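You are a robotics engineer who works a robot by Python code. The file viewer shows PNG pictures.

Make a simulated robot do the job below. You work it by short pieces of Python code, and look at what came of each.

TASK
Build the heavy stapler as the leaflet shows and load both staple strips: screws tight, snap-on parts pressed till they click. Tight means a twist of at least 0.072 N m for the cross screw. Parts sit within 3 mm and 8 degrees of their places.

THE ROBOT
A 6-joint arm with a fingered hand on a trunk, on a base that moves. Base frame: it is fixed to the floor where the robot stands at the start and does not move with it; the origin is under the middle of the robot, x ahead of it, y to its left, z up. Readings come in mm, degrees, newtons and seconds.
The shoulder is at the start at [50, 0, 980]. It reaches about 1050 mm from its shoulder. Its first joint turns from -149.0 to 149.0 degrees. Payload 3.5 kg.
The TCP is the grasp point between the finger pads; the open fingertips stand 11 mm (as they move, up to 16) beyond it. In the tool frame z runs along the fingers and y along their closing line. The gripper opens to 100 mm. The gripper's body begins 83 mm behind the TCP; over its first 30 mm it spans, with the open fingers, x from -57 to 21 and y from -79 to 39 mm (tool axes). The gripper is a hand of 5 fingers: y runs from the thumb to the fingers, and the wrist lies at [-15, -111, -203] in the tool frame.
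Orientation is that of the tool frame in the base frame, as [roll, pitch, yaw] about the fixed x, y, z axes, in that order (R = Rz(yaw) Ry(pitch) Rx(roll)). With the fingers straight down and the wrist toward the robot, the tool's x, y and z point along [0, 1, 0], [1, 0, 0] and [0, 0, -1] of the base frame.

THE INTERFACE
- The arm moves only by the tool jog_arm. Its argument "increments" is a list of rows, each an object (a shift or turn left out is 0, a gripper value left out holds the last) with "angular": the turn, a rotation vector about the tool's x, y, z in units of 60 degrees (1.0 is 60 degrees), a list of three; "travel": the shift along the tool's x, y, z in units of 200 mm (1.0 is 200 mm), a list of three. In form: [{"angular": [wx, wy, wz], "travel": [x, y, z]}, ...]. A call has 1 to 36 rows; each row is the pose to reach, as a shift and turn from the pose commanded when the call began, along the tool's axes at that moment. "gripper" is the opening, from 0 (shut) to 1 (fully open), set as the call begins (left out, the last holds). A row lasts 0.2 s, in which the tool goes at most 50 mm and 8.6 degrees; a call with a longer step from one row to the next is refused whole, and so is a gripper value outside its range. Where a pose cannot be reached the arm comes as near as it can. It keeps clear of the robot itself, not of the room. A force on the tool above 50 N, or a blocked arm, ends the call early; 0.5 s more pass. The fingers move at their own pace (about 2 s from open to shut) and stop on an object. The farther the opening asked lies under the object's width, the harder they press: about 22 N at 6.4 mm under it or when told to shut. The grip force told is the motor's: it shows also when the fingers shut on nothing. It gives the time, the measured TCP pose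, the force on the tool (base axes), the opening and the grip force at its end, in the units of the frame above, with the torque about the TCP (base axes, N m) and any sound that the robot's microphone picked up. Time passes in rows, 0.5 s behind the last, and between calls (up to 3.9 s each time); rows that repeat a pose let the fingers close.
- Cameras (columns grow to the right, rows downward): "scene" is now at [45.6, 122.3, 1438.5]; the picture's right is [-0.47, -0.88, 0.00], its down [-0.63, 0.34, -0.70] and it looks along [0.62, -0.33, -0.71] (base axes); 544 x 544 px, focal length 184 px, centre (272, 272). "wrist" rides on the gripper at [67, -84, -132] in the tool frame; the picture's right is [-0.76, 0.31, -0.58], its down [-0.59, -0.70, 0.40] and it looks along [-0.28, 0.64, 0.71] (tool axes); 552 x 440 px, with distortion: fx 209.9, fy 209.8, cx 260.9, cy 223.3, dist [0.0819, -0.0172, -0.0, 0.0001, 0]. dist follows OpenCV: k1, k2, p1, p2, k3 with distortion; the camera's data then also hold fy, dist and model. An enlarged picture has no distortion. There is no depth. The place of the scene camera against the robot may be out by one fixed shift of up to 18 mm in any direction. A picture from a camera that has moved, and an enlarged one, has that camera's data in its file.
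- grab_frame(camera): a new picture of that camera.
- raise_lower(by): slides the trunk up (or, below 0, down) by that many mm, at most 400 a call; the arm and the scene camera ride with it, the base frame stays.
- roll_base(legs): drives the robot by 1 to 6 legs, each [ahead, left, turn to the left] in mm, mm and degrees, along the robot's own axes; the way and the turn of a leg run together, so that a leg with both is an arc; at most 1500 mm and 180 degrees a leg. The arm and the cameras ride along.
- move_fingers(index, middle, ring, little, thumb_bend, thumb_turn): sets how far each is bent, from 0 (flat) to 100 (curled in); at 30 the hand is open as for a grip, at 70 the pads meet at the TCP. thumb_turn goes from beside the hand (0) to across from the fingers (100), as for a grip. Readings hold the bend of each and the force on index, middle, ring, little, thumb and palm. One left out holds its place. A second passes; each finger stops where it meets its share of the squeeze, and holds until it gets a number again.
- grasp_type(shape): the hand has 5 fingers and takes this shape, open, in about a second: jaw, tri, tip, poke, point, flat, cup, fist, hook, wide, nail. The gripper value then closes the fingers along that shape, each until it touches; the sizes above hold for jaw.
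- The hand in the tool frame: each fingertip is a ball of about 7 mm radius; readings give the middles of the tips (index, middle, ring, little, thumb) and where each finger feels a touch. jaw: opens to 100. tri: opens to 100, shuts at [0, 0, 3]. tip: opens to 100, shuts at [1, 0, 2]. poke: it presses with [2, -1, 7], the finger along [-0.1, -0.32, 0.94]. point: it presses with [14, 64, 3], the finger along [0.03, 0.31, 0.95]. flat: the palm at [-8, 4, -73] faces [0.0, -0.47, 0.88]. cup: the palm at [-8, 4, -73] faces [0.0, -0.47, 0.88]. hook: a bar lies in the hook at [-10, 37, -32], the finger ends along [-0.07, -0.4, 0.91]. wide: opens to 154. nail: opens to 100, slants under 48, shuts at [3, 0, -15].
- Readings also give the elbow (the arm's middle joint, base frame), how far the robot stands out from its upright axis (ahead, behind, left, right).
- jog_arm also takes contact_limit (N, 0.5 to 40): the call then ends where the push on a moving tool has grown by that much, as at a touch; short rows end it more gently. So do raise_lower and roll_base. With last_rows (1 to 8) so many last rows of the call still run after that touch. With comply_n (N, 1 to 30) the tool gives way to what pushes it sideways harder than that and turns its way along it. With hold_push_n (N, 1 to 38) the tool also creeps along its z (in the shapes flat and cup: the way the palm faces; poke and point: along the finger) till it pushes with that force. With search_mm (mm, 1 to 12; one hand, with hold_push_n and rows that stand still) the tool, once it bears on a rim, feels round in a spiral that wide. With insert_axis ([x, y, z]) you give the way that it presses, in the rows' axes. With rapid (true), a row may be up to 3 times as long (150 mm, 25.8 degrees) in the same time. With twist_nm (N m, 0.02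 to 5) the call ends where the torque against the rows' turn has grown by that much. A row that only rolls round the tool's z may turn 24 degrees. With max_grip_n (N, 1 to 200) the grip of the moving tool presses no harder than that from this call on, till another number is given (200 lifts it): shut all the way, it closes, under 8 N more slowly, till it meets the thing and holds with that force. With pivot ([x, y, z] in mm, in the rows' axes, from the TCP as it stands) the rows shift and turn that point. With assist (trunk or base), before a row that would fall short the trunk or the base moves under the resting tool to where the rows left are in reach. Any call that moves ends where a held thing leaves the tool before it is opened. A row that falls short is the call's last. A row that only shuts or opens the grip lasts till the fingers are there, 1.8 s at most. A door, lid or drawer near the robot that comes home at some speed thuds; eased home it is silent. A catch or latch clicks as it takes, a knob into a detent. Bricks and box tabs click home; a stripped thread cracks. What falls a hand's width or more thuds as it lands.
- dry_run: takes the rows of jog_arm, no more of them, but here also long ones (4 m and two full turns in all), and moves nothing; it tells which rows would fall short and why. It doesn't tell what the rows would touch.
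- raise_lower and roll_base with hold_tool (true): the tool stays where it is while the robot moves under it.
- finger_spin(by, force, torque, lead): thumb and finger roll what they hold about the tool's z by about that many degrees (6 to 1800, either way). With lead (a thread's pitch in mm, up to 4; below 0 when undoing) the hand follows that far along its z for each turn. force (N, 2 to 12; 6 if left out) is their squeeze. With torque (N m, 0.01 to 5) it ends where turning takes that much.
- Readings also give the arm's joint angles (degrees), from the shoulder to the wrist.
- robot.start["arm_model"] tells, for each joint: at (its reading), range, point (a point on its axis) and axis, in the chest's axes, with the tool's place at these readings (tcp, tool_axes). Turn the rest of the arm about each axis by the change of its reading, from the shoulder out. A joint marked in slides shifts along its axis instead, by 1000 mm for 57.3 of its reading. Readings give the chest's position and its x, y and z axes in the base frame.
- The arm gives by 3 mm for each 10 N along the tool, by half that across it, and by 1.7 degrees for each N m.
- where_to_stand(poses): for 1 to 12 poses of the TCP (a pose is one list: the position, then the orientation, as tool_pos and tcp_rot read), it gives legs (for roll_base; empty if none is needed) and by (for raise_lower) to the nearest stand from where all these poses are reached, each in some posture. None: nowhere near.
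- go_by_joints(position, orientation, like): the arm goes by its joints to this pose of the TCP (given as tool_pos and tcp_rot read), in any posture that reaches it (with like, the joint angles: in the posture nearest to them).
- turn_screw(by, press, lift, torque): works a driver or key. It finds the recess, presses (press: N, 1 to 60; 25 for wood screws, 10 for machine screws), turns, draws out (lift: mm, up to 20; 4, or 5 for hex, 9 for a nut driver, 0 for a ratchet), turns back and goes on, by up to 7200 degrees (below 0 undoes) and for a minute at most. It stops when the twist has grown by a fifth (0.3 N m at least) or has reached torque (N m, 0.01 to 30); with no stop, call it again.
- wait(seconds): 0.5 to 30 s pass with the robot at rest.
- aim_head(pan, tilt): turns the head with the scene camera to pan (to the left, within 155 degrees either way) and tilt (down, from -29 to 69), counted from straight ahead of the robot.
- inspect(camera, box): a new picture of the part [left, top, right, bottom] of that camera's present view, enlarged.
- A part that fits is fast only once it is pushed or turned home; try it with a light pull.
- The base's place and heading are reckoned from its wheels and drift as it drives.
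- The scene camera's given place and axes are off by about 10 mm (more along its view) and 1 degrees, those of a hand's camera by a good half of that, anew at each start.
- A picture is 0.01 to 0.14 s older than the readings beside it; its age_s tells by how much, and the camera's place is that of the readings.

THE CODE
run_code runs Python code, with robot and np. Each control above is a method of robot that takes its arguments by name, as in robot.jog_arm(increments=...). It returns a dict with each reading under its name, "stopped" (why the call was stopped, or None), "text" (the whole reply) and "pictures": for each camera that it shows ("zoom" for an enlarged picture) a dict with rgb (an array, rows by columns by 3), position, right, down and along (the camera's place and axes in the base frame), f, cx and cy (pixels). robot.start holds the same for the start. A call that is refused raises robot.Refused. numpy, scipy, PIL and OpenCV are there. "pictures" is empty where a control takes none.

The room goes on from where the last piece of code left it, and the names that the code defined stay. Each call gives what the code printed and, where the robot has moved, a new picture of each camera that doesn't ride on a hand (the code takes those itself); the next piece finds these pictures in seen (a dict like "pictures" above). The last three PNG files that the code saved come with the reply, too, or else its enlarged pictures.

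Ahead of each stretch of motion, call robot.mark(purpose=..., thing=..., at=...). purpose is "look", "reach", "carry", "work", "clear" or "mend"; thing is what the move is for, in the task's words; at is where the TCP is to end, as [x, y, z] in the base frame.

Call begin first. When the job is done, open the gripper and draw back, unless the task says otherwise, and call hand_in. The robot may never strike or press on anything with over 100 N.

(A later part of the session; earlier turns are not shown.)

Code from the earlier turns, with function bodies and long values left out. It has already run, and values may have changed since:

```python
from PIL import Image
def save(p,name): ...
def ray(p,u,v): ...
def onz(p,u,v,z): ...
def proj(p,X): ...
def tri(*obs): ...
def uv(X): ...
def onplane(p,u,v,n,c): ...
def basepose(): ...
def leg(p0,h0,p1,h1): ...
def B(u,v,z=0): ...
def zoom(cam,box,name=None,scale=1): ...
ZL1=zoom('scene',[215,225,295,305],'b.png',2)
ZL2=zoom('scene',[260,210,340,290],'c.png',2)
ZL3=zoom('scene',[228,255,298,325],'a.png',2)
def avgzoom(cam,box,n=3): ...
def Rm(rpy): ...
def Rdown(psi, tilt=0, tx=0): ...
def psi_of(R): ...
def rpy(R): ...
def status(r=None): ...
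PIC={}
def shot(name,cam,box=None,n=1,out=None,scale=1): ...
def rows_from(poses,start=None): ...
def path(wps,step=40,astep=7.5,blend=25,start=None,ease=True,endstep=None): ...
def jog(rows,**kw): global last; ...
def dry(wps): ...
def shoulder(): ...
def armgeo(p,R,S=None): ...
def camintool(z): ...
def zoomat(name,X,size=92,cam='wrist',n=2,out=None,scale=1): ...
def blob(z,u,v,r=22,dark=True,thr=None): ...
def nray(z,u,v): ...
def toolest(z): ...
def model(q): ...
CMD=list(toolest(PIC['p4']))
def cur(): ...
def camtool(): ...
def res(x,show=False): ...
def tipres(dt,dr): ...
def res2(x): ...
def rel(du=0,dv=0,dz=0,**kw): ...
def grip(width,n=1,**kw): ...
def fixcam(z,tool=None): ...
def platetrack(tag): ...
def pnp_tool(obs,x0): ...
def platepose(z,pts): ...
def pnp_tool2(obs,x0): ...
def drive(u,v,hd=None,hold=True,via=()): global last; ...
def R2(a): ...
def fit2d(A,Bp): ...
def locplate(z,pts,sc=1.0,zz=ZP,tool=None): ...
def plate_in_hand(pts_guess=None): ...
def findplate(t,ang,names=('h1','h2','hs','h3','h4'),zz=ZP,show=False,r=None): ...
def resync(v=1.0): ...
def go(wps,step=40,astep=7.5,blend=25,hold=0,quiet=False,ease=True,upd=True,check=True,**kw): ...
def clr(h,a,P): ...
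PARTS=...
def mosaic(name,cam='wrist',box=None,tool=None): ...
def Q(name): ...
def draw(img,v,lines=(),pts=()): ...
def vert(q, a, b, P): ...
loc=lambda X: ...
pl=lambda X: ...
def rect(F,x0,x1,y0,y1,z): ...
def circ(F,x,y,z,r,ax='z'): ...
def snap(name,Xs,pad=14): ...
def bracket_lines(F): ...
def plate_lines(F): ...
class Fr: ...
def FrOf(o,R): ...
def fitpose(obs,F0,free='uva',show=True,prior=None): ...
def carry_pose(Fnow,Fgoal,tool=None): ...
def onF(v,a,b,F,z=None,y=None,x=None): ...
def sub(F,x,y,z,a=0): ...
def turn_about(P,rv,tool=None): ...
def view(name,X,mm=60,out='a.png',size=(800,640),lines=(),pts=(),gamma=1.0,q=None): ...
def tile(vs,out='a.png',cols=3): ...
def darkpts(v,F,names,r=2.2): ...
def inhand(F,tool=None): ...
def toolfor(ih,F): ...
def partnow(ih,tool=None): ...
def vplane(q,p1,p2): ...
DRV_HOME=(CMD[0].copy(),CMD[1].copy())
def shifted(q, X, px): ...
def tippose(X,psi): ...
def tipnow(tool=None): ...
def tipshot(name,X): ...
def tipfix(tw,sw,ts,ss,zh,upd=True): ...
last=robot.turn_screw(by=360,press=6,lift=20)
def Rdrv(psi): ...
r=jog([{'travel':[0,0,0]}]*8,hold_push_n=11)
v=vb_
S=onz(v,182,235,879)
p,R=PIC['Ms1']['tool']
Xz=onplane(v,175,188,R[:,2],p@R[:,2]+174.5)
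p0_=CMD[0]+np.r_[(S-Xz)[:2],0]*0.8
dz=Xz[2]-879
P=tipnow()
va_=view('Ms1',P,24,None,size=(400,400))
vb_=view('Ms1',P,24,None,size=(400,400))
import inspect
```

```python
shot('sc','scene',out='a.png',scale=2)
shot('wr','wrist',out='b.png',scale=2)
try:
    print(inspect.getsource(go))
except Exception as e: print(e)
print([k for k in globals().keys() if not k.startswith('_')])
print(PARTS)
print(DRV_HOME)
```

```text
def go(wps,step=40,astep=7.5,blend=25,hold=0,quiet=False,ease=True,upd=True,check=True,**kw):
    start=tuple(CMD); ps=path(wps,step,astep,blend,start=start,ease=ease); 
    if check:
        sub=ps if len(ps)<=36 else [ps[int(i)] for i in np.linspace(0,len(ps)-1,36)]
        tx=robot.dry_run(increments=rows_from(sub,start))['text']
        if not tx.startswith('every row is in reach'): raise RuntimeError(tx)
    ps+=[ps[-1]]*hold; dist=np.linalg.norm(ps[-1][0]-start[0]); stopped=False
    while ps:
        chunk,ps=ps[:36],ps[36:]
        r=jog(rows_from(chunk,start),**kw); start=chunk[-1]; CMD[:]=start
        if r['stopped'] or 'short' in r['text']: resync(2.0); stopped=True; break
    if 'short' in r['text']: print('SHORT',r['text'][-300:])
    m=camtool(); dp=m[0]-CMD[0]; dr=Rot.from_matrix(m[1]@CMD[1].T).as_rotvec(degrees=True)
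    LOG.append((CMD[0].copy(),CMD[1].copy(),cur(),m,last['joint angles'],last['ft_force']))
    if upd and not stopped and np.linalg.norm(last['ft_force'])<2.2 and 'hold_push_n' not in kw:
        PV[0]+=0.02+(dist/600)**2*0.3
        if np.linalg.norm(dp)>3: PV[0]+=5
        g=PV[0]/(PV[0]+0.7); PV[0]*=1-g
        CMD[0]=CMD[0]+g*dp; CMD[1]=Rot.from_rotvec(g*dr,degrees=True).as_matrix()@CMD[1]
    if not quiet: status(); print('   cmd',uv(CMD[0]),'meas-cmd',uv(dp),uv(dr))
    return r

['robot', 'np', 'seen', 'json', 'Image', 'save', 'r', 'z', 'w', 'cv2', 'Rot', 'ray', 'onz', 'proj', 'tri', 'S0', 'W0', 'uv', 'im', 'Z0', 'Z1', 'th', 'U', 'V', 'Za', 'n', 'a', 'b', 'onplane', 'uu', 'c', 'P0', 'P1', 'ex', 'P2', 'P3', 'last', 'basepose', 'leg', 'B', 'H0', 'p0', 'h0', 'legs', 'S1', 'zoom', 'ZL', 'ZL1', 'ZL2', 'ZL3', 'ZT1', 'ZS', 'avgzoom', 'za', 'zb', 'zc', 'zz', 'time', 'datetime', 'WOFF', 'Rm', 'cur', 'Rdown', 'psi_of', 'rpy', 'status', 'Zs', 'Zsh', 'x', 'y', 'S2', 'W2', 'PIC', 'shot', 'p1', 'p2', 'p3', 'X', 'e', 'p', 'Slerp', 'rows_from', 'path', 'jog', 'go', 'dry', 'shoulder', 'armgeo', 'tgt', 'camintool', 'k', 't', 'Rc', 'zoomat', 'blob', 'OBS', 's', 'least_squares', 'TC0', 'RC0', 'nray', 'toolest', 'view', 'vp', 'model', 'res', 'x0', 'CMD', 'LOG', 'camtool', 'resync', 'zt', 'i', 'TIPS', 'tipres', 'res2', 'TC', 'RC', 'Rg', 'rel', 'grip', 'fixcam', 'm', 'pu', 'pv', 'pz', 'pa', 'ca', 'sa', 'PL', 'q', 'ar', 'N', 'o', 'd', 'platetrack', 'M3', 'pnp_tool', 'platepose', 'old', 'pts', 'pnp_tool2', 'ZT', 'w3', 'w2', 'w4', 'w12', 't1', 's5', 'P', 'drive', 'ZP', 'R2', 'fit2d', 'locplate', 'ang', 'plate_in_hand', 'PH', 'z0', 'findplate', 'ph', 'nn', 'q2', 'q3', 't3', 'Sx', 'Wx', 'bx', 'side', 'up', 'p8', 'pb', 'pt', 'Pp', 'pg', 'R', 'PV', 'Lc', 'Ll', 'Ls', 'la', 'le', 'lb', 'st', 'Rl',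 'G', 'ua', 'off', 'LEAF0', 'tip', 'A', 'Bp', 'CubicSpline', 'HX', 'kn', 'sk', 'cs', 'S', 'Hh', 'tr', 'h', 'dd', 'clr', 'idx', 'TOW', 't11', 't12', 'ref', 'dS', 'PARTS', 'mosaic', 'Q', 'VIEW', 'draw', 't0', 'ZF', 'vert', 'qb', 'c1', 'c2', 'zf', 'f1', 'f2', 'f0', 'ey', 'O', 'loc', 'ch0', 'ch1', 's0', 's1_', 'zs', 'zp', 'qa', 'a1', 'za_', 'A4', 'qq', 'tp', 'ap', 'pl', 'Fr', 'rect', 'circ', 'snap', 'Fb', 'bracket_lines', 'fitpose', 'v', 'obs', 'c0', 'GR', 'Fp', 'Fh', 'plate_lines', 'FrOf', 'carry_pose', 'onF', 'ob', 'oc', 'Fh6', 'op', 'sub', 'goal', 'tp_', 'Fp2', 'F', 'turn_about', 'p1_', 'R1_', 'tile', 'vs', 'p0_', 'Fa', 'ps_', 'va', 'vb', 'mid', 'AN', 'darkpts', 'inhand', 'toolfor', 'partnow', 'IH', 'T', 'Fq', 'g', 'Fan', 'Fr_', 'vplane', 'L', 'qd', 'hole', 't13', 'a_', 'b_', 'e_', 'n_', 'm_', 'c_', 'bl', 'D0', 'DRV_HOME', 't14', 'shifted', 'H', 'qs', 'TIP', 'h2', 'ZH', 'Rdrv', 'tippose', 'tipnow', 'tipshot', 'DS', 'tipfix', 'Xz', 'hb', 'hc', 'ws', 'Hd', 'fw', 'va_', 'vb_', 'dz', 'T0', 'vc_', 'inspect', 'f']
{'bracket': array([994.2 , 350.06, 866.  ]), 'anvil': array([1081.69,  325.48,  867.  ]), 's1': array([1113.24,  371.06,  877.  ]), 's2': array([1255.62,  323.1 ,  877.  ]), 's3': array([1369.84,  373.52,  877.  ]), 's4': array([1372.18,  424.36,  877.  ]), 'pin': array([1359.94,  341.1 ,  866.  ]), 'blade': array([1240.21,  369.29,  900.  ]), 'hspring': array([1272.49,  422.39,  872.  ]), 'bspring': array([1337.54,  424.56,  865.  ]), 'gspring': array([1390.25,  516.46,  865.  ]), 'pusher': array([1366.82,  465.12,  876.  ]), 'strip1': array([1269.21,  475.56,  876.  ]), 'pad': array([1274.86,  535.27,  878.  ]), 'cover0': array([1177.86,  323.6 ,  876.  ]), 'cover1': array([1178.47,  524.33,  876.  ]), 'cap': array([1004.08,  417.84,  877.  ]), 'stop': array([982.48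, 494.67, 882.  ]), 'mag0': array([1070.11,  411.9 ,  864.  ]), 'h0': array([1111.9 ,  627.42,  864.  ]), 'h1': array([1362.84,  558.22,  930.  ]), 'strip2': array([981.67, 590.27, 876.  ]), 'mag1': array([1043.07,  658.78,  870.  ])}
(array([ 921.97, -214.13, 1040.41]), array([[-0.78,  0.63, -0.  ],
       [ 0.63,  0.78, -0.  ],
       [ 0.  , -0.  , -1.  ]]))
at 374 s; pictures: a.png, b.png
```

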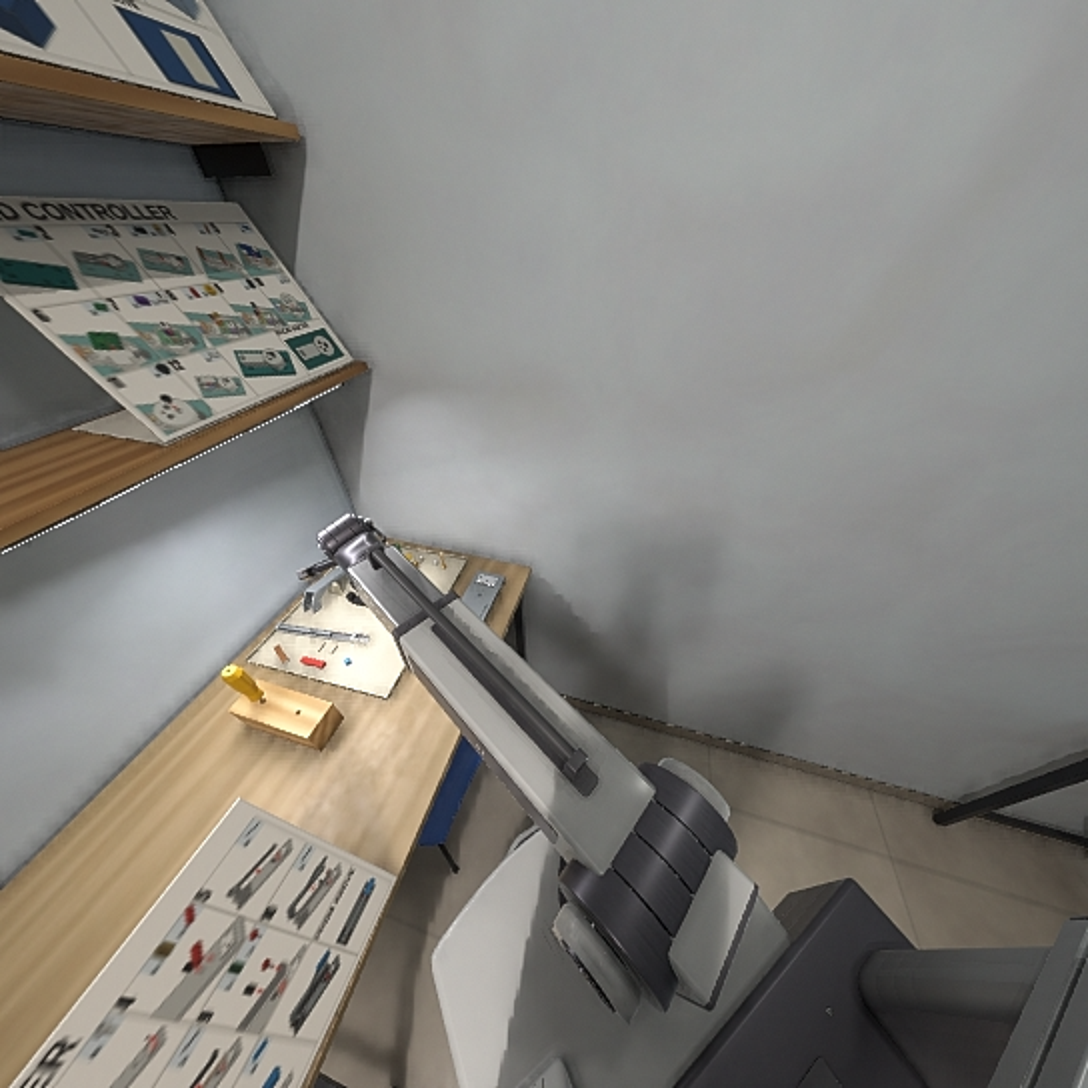

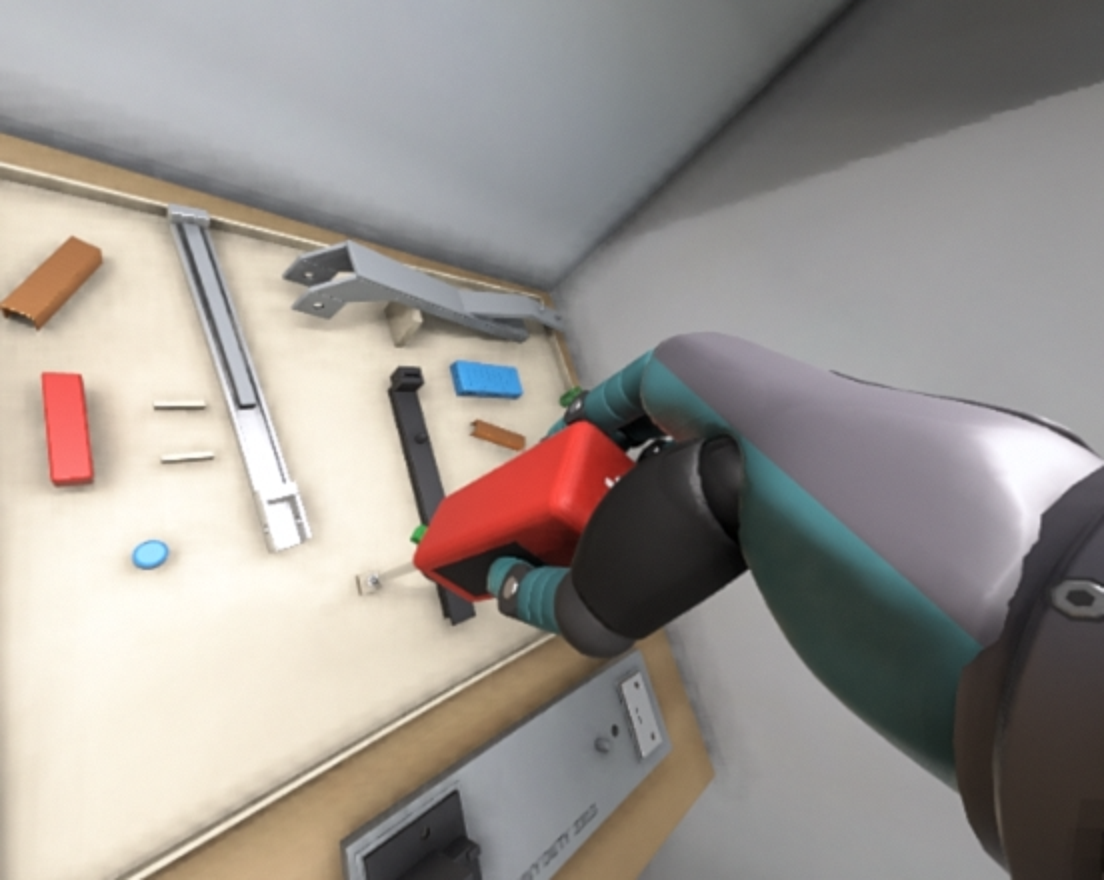

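```python
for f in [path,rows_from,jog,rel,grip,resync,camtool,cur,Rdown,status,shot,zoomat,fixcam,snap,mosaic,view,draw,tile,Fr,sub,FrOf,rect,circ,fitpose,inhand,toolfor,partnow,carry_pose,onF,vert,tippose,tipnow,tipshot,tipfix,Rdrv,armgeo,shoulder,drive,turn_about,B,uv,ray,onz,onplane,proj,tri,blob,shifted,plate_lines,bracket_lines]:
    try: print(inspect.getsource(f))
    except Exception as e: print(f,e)
Image.fromarray(np.zeros((8,8,3),np.uint8)).save('a.png')
```

```text
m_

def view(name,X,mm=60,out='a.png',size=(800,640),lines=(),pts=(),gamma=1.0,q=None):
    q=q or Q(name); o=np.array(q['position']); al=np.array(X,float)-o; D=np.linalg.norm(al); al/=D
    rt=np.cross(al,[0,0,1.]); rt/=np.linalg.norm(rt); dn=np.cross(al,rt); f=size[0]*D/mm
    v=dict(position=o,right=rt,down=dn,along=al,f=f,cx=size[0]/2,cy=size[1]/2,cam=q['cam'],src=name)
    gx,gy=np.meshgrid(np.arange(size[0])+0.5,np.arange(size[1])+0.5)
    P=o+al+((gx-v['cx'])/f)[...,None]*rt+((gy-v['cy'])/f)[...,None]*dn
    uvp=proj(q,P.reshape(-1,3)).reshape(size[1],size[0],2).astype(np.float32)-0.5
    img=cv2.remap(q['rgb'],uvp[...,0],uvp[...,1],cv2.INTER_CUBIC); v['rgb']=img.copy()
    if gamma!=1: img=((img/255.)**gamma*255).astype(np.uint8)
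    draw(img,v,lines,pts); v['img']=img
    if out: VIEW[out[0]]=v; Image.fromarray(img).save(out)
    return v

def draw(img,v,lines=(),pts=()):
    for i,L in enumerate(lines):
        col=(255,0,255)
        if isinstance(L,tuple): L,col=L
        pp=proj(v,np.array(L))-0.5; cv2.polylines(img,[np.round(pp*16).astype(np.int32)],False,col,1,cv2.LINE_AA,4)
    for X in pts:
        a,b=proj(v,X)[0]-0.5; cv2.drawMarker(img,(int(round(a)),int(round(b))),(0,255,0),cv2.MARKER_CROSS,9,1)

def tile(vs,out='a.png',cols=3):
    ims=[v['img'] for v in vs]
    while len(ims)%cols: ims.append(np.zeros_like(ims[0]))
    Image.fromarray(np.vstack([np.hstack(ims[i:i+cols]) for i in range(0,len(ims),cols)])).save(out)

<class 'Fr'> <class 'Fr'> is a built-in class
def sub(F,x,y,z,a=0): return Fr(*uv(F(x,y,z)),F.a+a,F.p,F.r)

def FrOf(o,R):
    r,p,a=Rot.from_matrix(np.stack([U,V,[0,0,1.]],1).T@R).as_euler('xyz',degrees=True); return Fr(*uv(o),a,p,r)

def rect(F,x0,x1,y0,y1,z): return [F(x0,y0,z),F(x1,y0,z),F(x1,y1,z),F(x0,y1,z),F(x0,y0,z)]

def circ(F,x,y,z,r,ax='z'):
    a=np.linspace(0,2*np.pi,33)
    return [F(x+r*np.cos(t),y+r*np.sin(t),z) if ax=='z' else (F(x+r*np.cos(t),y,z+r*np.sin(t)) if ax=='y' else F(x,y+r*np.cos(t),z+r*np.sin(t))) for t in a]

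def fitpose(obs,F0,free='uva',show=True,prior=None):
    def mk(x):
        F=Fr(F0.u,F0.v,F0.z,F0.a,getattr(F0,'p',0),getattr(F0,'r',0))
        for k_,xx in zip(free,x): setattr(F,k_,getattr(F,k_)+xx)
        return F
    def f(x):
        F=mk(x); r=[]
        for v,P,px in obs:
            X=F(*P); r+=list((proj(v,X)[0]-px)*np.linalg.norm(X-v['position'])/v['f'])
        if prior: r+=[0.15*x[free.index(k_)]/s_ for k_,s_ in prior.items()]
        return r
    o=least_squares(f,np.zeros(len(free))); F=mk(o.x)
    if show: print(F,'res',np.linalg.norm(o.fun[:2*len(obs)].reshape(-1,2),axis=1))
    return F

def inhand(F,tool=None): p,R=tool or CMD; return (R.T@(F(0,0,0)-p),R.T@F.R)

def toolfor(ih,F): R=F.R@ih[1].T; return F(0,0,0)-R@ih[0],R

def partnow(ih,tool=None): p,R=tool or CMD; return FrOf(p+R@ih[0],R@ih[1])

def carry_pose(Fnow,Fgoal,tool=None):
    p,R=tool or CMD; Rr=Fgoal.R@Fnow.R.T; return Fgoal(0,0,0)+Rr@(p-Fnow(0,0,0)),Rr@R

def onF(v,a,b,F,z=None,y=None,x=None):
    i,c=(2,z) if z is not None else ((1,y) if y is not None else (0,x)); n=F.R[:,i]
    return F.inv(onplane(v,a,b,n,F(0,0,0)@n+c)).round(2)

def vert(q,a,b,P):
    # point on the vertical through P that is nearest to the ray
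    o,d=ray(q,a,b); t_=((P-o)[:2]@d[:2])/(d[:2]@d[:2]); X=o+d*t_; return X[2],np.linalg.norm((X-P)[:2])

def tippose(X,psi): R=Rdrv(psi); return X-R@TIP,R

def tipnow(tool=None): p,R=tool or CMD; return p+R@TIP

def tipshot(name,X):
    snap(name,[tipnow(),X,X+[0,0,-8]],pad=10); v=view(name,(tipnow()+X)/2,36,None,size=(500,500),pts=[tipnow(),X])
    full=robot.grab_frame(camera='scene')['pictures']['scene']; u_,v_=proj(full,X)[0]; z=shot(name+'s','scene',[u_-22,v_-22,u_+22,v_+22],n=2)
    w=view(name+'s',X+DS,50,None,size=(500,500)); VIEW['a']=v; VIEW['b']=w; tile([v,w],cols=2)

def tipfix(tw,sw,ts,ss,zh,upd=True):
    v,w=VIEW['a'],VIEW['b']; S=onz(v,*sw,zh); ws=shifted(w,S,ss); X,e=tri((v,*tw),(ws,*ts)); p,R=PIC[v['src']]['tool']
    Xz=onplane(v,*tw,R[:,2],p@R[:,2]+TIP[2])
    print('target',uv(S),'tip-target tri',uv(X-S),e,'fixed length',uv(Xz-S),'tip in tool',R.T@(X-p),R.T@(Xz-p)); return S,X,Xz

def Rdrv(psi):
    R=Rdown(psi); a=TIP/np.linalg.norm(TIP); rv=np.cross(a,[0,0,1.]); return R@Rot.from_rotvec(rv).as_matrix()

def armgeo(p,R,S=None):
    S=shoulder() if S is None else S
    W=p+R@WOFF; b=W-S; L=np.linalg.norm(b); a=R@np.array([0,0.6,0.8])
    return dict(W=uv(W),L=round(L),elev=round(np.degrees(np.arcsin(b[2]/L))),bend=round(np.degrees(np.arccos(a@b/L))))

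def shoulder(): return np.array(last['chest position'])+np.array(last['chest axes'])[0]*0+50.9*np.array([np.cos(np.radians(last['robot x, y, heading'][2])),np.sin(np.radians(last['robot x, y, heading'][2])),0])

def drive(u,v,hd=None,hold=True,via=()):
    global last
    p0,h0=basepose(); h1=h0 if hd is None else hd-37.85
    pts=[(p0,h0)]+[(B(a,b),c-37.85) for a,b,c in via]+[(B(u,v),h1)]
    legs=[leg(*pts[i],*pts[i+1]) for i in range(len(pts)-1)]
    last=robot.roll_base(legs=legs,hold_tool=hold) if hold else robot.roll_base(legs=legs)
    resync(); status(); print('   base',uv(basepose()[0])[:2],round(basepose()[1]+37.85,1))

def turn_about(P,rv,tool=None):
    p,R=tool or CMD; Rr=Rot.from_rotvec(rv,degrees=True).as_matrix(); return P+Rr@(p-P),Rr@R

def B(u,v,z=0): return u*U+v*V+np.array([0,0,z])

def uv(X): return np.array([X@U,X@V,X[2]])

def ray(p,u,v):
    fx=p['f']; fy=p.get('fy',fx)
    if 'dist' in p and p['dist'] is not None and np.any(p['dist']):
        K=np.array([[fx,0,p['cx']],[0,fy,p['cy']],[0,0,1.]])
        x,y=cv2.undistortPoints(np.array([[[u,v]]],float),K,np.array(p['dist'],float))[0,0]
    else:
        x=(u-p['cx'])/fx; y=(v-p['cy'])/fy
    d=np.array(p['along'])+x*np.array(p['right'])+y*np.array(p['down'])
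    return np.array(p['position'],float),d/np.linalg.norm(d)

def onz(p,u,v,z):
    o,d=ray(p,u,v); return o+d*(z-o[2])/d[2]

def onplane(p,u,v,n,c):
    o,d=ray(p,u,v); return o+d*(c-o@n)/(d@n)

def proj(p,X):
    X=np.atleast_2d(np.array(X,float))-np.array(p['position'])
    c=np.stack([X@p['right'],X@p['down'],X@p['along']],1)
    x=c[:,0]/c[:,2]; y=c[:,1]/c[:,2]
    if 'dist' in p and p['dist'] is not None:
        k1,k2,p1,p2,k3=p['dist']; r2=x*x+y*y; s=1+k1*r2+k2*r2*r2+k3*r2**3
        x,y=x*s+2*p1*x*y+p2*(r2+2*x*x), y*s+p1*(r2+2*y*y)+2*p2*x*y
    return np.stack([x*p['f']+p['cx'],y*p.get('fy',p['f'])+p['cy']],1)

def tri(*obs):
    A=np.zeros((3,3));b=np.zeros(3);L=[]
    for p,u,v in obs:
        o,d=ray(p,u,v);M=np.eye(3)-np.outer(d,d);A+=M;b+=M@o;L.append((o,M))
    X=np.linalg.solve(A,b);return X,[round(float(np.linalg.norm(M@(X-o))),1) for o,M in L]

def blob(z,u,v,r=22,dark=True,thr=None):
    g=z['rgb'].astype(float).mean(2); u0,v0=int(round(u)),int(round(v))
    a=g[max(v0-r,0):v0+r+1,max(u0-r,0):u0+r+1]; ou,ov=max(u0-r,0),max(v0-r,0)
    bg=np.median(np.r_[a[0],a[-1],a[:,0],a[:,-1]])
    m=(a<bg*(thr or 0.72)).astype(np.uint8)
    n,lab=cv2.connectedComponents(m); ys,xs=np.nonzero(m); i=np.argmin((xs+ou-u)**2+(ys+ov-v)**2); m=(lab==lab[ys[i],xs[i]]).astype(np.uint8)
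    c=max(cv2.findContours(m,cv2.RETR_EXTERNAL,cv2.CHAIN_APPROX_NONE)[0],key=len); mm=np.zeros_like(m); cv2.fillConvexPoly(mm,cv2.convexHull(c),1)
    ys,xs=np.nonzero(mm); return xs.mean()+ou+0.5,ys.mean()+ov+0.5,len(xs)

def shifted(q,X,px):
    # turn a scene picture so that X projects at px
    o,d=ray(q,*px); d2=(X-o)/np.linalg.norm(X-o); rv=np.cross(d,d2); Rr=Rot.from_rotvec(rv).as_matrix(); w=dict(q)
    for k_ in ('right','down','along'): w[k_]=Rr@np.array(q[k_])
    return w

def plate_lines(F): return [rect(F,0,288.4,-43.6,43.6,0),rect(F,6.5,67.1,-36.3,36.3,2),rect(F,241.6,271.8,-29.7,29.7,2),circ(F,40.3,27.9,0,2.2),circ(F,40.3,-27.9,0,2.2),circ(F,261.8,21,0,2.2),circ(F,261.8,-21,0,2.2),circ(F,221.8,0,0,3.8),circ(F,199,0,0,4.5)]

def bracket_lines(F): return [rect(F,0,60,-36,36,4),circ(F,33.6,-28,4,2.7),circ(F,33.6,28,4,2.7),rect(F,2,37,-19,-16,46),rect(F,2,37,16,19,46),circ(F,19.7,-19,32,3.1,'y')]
at 374 s; pictures: a.png
```

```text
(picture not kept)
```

```python
Image.fromarray(ZL1['rgb']).resize((1088,1088),Image.LANCZOS).save('a.png')
Image.fromarray(ZL2['rgb']).resize((1088,1088),Image.LANCZOS).save('b.png')
Image.fromarray(ZL3['rgb']).resize((1088,1088),Image.LANCZOS).save('c.png')
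```

```text
at 374 s; pictures: a.png, b.png, c.png
```

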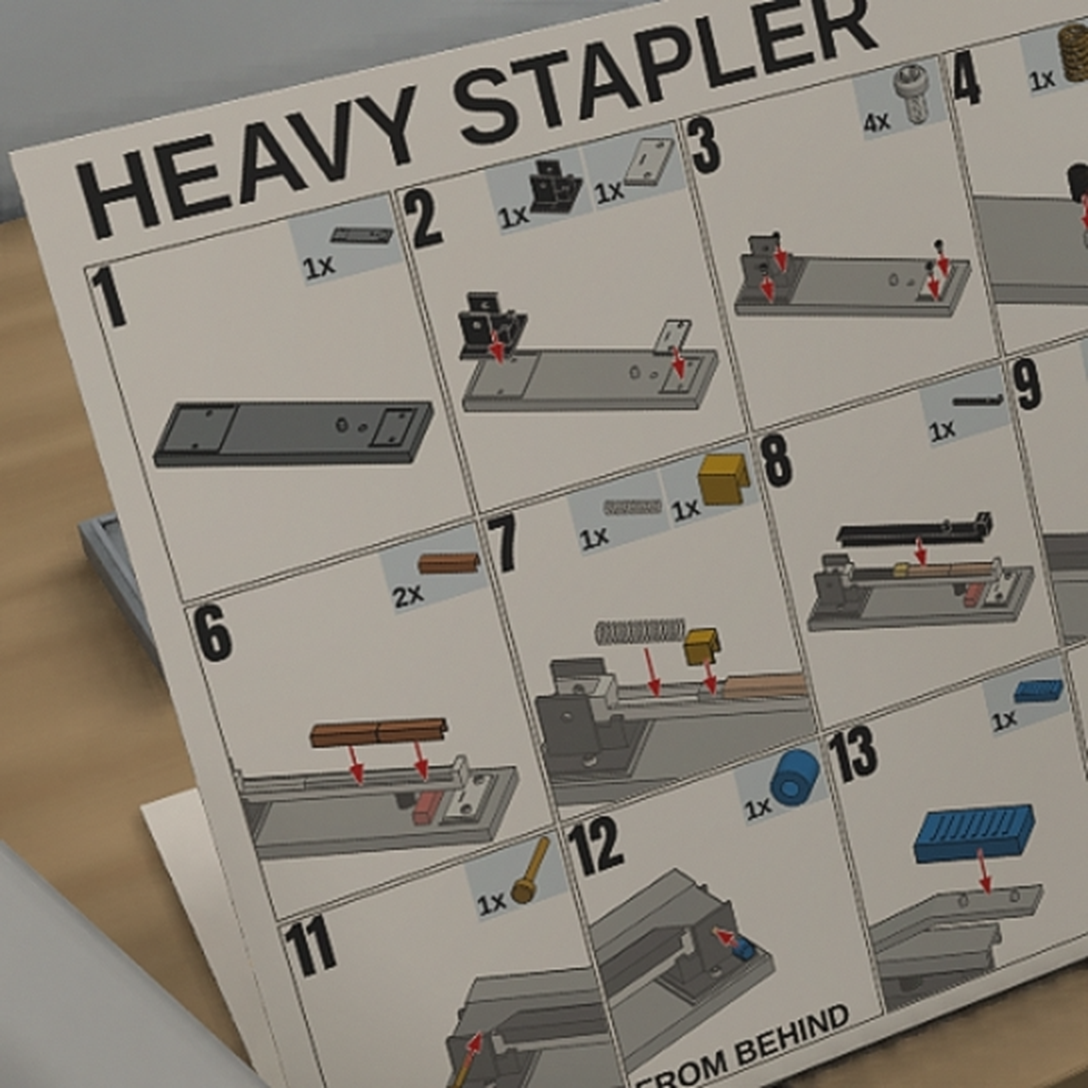

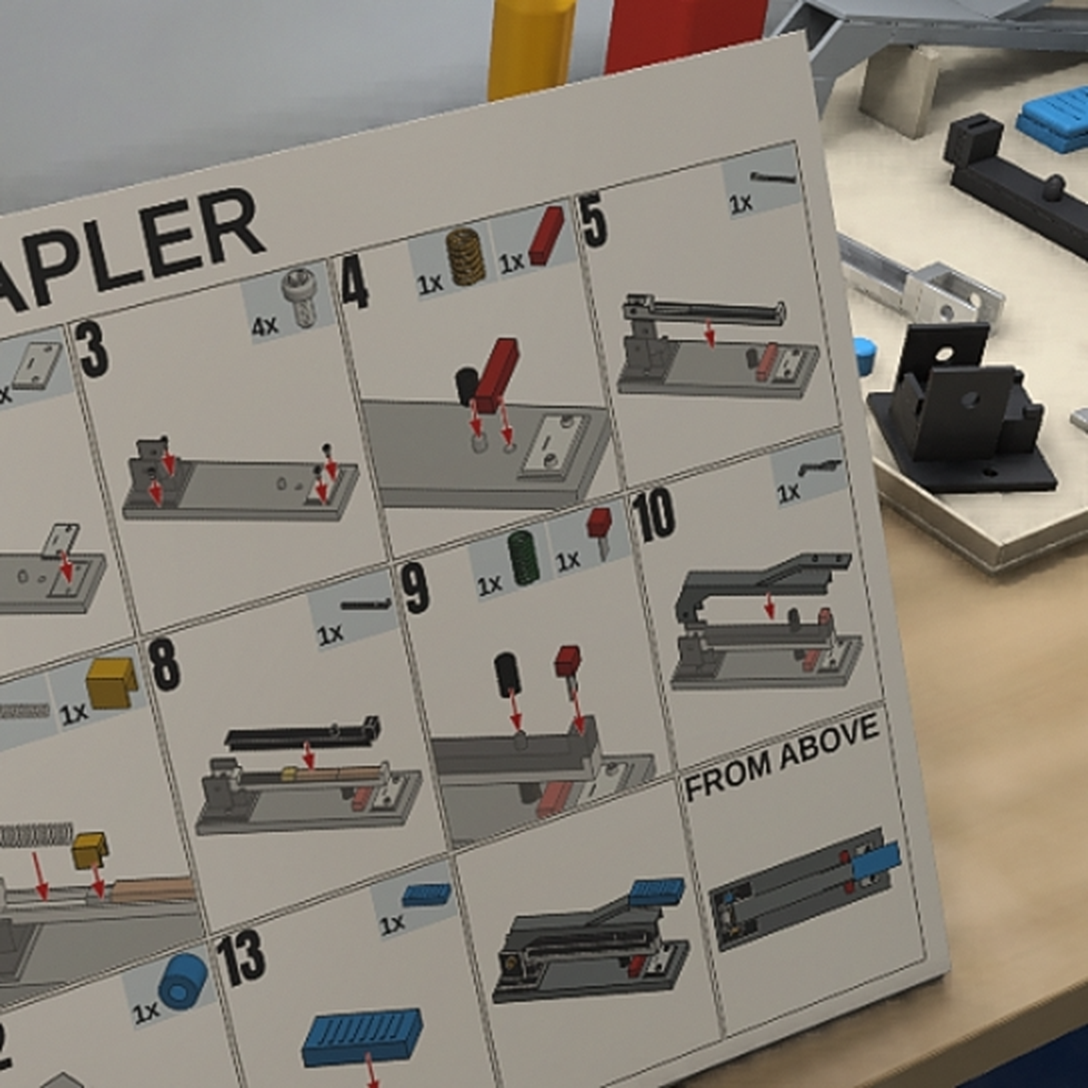

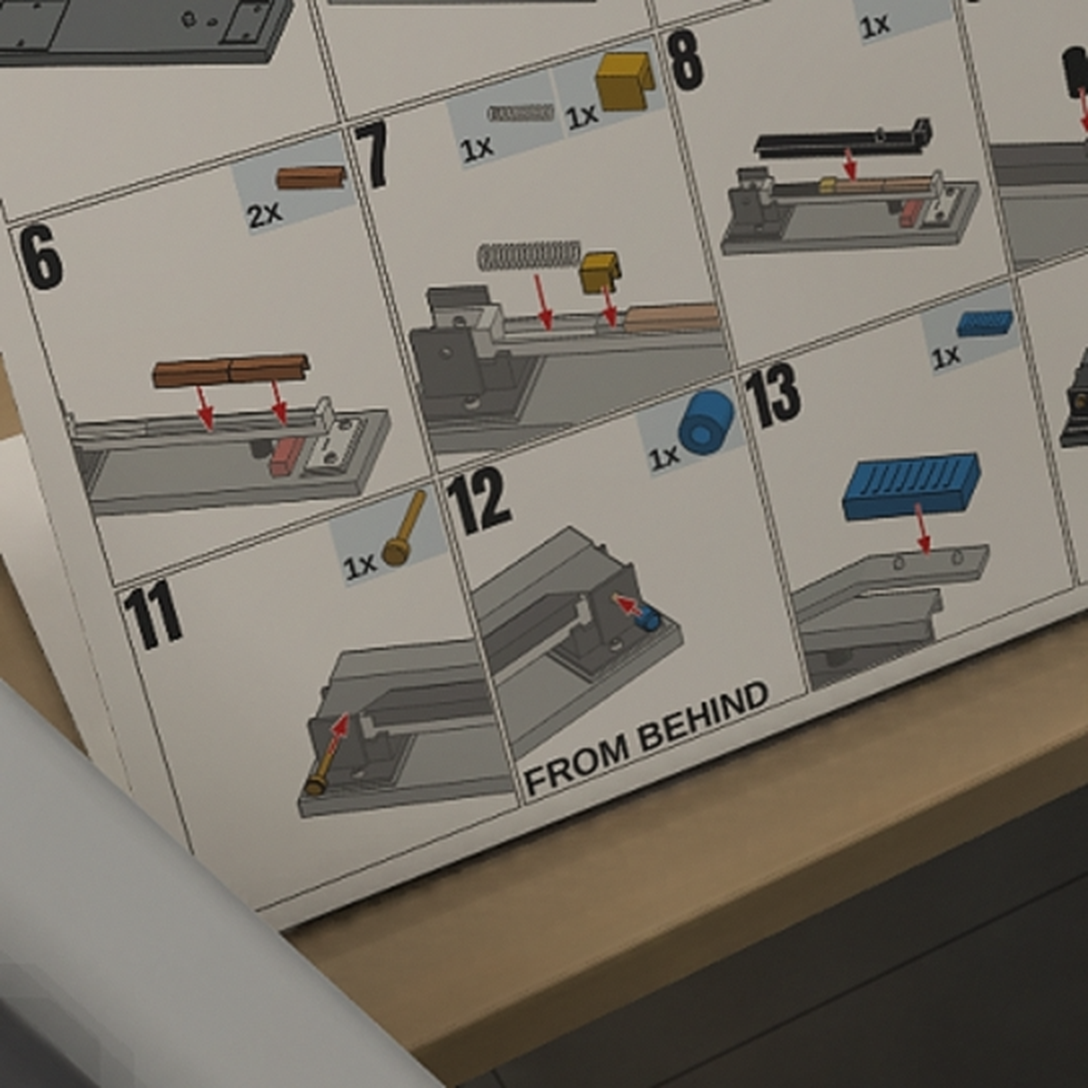

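```python
resync(1.0)
HOLE=B(858.6,399.4,931)
t0_=tipnow(); print(uv(t0_))
w1=tippose(t0_+[0,0,70],48); w2=tippose(HOLE+B(25,-5,45),85); w3=tippose(HOLE+[0,0,9],89)
for w_ in (w1,w2,w3): print(uv(w_[0]),armgeo(*w_))
robot.mark(purpose='carry',thing='power driver back to its block',at=[float(a) for a in w3[0]])
go([w1,w2,w3],step=40,blend=25)
tipshot('d20',HOLE)
```

```text
[1114.38  367.47  880.12]
[1114.39  367.46 1124.82] {'W': array([1045.33,  282.51, 1329.19]), 'L': 610, 'elev': 11, 'bend': 66}
[ 883.6   394.4  1150.69] {'W': array([ 879.57,  284.99, 1355.07]), 'L': 556, 'elev': 15, 'bend': 69}
[ 858.6   399.4  1114.69] {'W': array([ 862.22,  289.98, 1319.07]), 'L': 549, 'elev': 11, 'bend': 65}
t 376.9 uv [ 856.86  399.14 1114.7 ] psi 88.7 zaxis [  2.9  -0.5 -57.2] F [ 0.08  0.06 -3.2 ] T [18. 26. 20.] w 33.4 gf 22.1 ff [13.2, 7.0, 0.2, 0.0, 20.2, 0.0] J [-33.0, 101.5, 0.0, 3.9, 4.7, -65.1, -12.5] stop None {}
   cmd [ 858.6   399.4  1114.69] meas-cmd [-0.86 -0.31  0.28] [ 0.03 -0.24 -0.26]
at 377 s; pictures: scene, a.png
```

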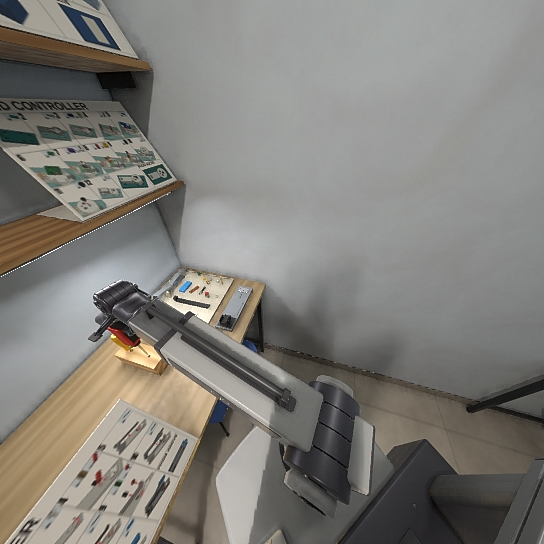

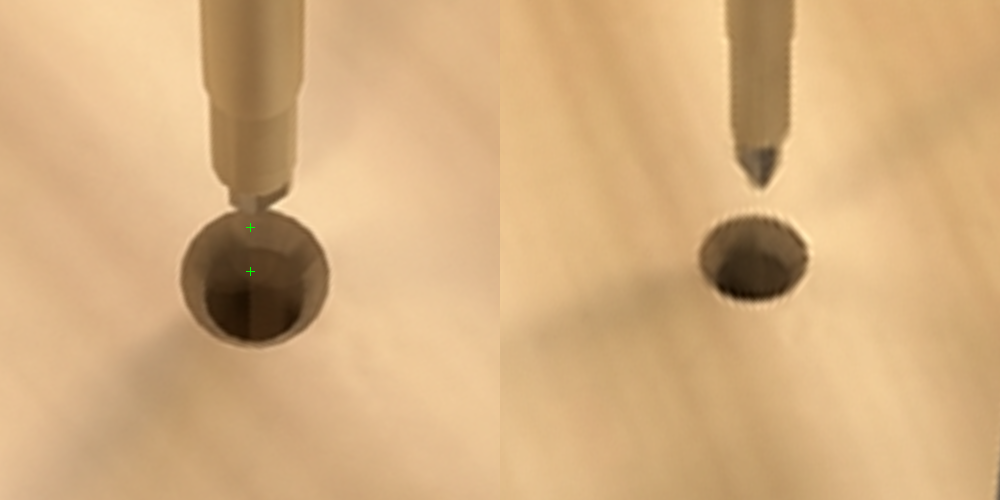

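```python
S_,X_,Xz_=tipfix((252,210),(255,278),(261,189),(254,258),931)
```

```text
target [858.55 398.81 931.  ] tip-target tri [1.19 1.58 8.65] [0.0, 0.0] fixed length [0.97 1.38 9.33] tip in tool [  6.91   2.65 175.18] [  7.09   2.44 174.5 ]
at 377 s; pictures: none, as the robot has not moved
```

```python
p_=CMD[0]+B(-1.1,-1.5,-4)
robot.mark(purpose='carry',thing='power driver into its block',at=[float(a) for a in p_+[0,0,-70]])
go([(p_,CMD[1]),(p_+[0,0,-71],CMD[1])],step=10,blend=2,contact_limit=4)
shot('wr','wrist',out='a.png',scale=2)
```

```text
t 380.9 uv [ 857.19  398.38 1041.1 ] psi 88.6 zaxis [  2.9  -0.6 -57.2] F [ 0.77  0.47 -2.  ] T [-28.   4.   0.] w 33.6 gf 22.2 ff [13.3, 7.0, 0.2, 0.0, 20.6, 0.0] J [-33.1, 93.8, 0.0, 3.4, 5.0, -57.5, -13.2] stop stopped in row 9: the force on the tool changed by as much as was asked; the commanded pose now lies on the row's line, as far along as the tool got {}
   cmd [ 857.47  398.42 1041.3 ] meas-cmd [0. 0. 0.] [0. 0. 0.]
at 381 s; pictures: scene, a.png
```

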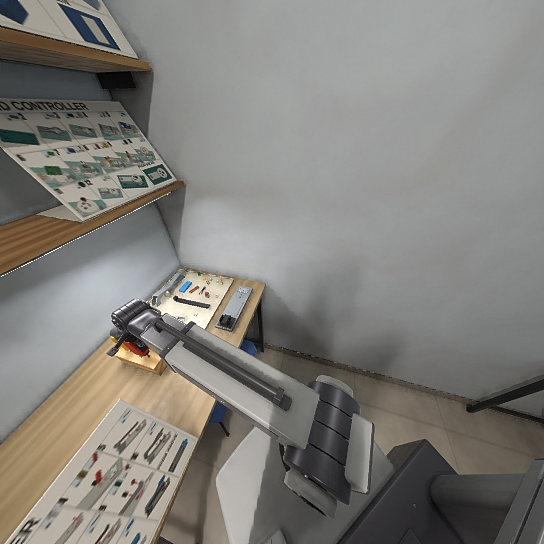

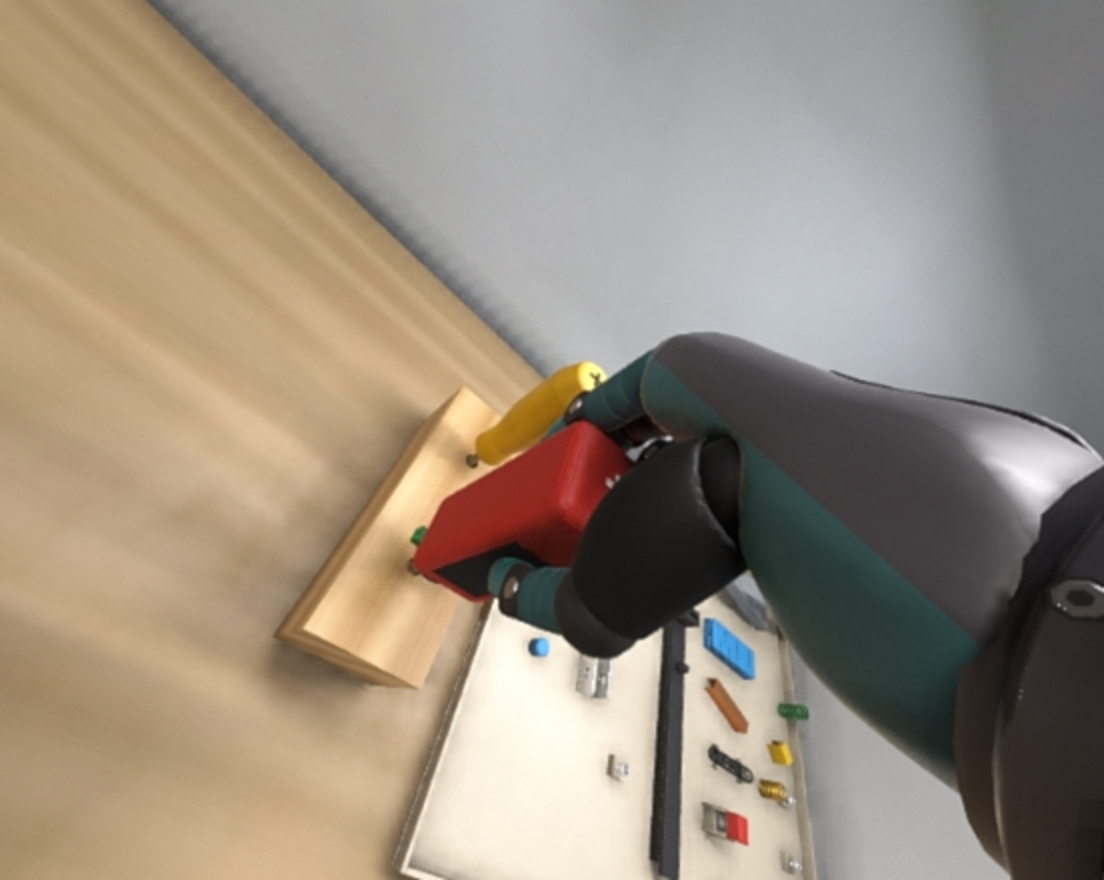

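```python
DRV_HOME2=(CMD[0].copy(),CMD[1].copy())
robot.mark(purpose='clear',thing='power driver',at=[float(a) for a in CMD[0]+[0,0,80]])
grip(64,n=3); resync(1.0)
tg=(B(1345,365,985),Rdown(45)); print(armgeo(*tg))
robot.mark(purpose='reach',thing='cross screw (s3)',at=[float(a) for a in tg[0]])
go([(CMD[0]+[0,0,85],CMD[1]),(B(980,370,1125),Rdown(75)),tg],step=42,blend=25)
last=robot.grasp_type(shape='tip'); print(last['text'])
shot('wr','wrist',out='a.png',scale=2)
```

```text
{'W': array([1277.12,  275.9 , 1188.  ]), 'L': 738, 'elev': -2, 'bend': 51}
t 386.5 uv [1344.54  366.89  982.8 ] psi 45.4 zaxis [ -0.4   0.2 -57.3] F [ 0.25 -0.82 -0.2 ] T [ 12. -16. -20.] w 64.1 gf 0.0 ff [0.0, 0.0, 0.1, 0.0, 0.1, 0.1] J [0.8, 88.1, 0.0, 14.9, 1.6, -51.3, -1.9] stop None {}
   cmd [1345.03  365.98  983.41] meas-cmd [ 0.05  1.54 -2.5 ] [0.23 0.41 0.36]
time_s: 387.4
tool_pos: [1286.7, -535.1, 982.8]
tcp_rot: [-179.9, -0.4, 97.5]
ft_force: [0.9, 0.2, -0.2]
wrist_torque: [0.02, -0.01, 0.01]
grip_width: 99.6
gripper_force: 0.1
shape: tip
bend: [31.0, 88.0, 92.0, 91.0, 30.0, 99.0]
finger forces: [0.0, 0.0, 0.1, 0.0, 0.1, 0.1]
fingertips: [[0.9, 55.2, 0.0], [-9.3, -10.0, -27.5], [-23.9, -15.6, -39.0], [-35.5, -12.6, -40.9], [-0.1, -58.2, 3.1]]
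joint angles: [0.7, 88.1, 0.0, 14.9, 1.5, -51.2, -1.9]
elbow: [1081.8, -576.6, 1191.9]
trunk travel left (down, up): [-706.0, 4.0]
robot x, y, heading: [396.9, -649.5, 6.8]
stands out: [963.0, 316.0, 310.0, 317.0]
chest position: [394.4, -651.6, 1209.6]
chest axes: [[0.9929, 0.1191, 0.0002], [-0.1191, 0.9929, -0.0006], [-0.0003, 0.0006, 1.0]]
head pan, tilt: [-30.1, 42.0]
at 387 s; pictures: scene, a.png
```

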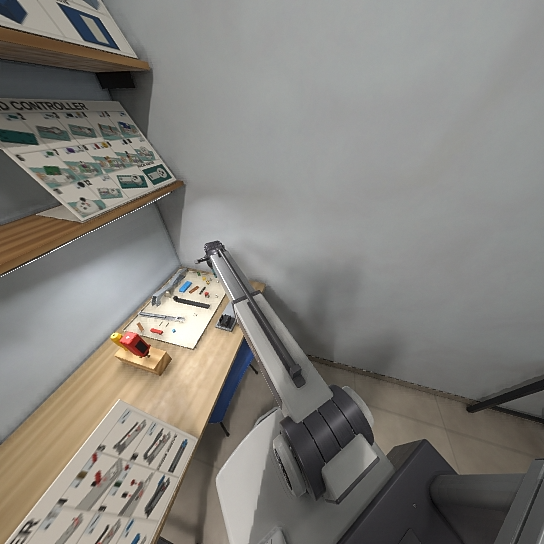

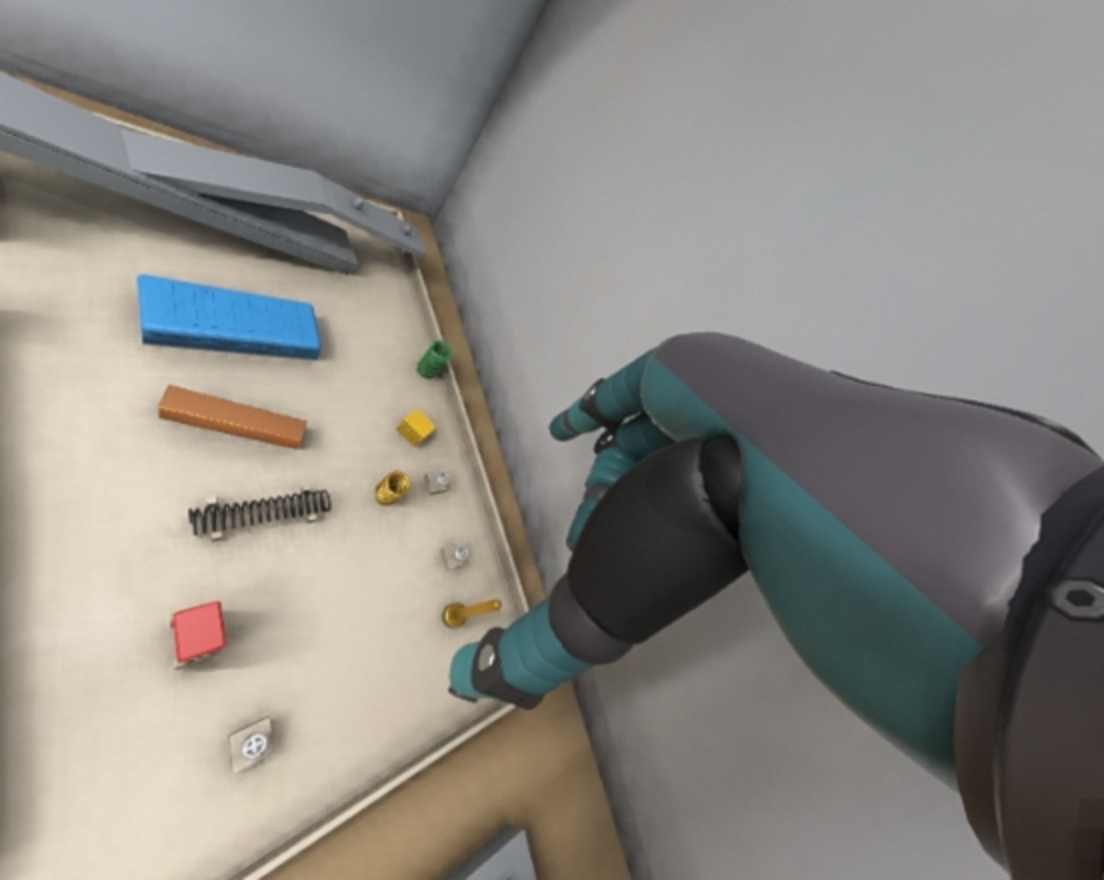

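```python
resync(1.0)
mosaic('M2',box=[60,130,270,400])
vs=[view('M2',B(*p_),mm,None,size=(500,500),pts=[B(*p_)]) for p_,mm in (((1370,374,877),40),((1372,424,877),40),((1257.9,321,877),40),((1360,341,885),70),((1338,425,875),50),((1367,465,872),50))]
tile(vs); VS=vs
Image.fromarray(PIC['M2']['rgb']).save('b.png'); print(PIC['M2']['rgb'].shape)
```

```text
(1565, 1196, 3)
at 387 s; pictures: a.png, b.png
```

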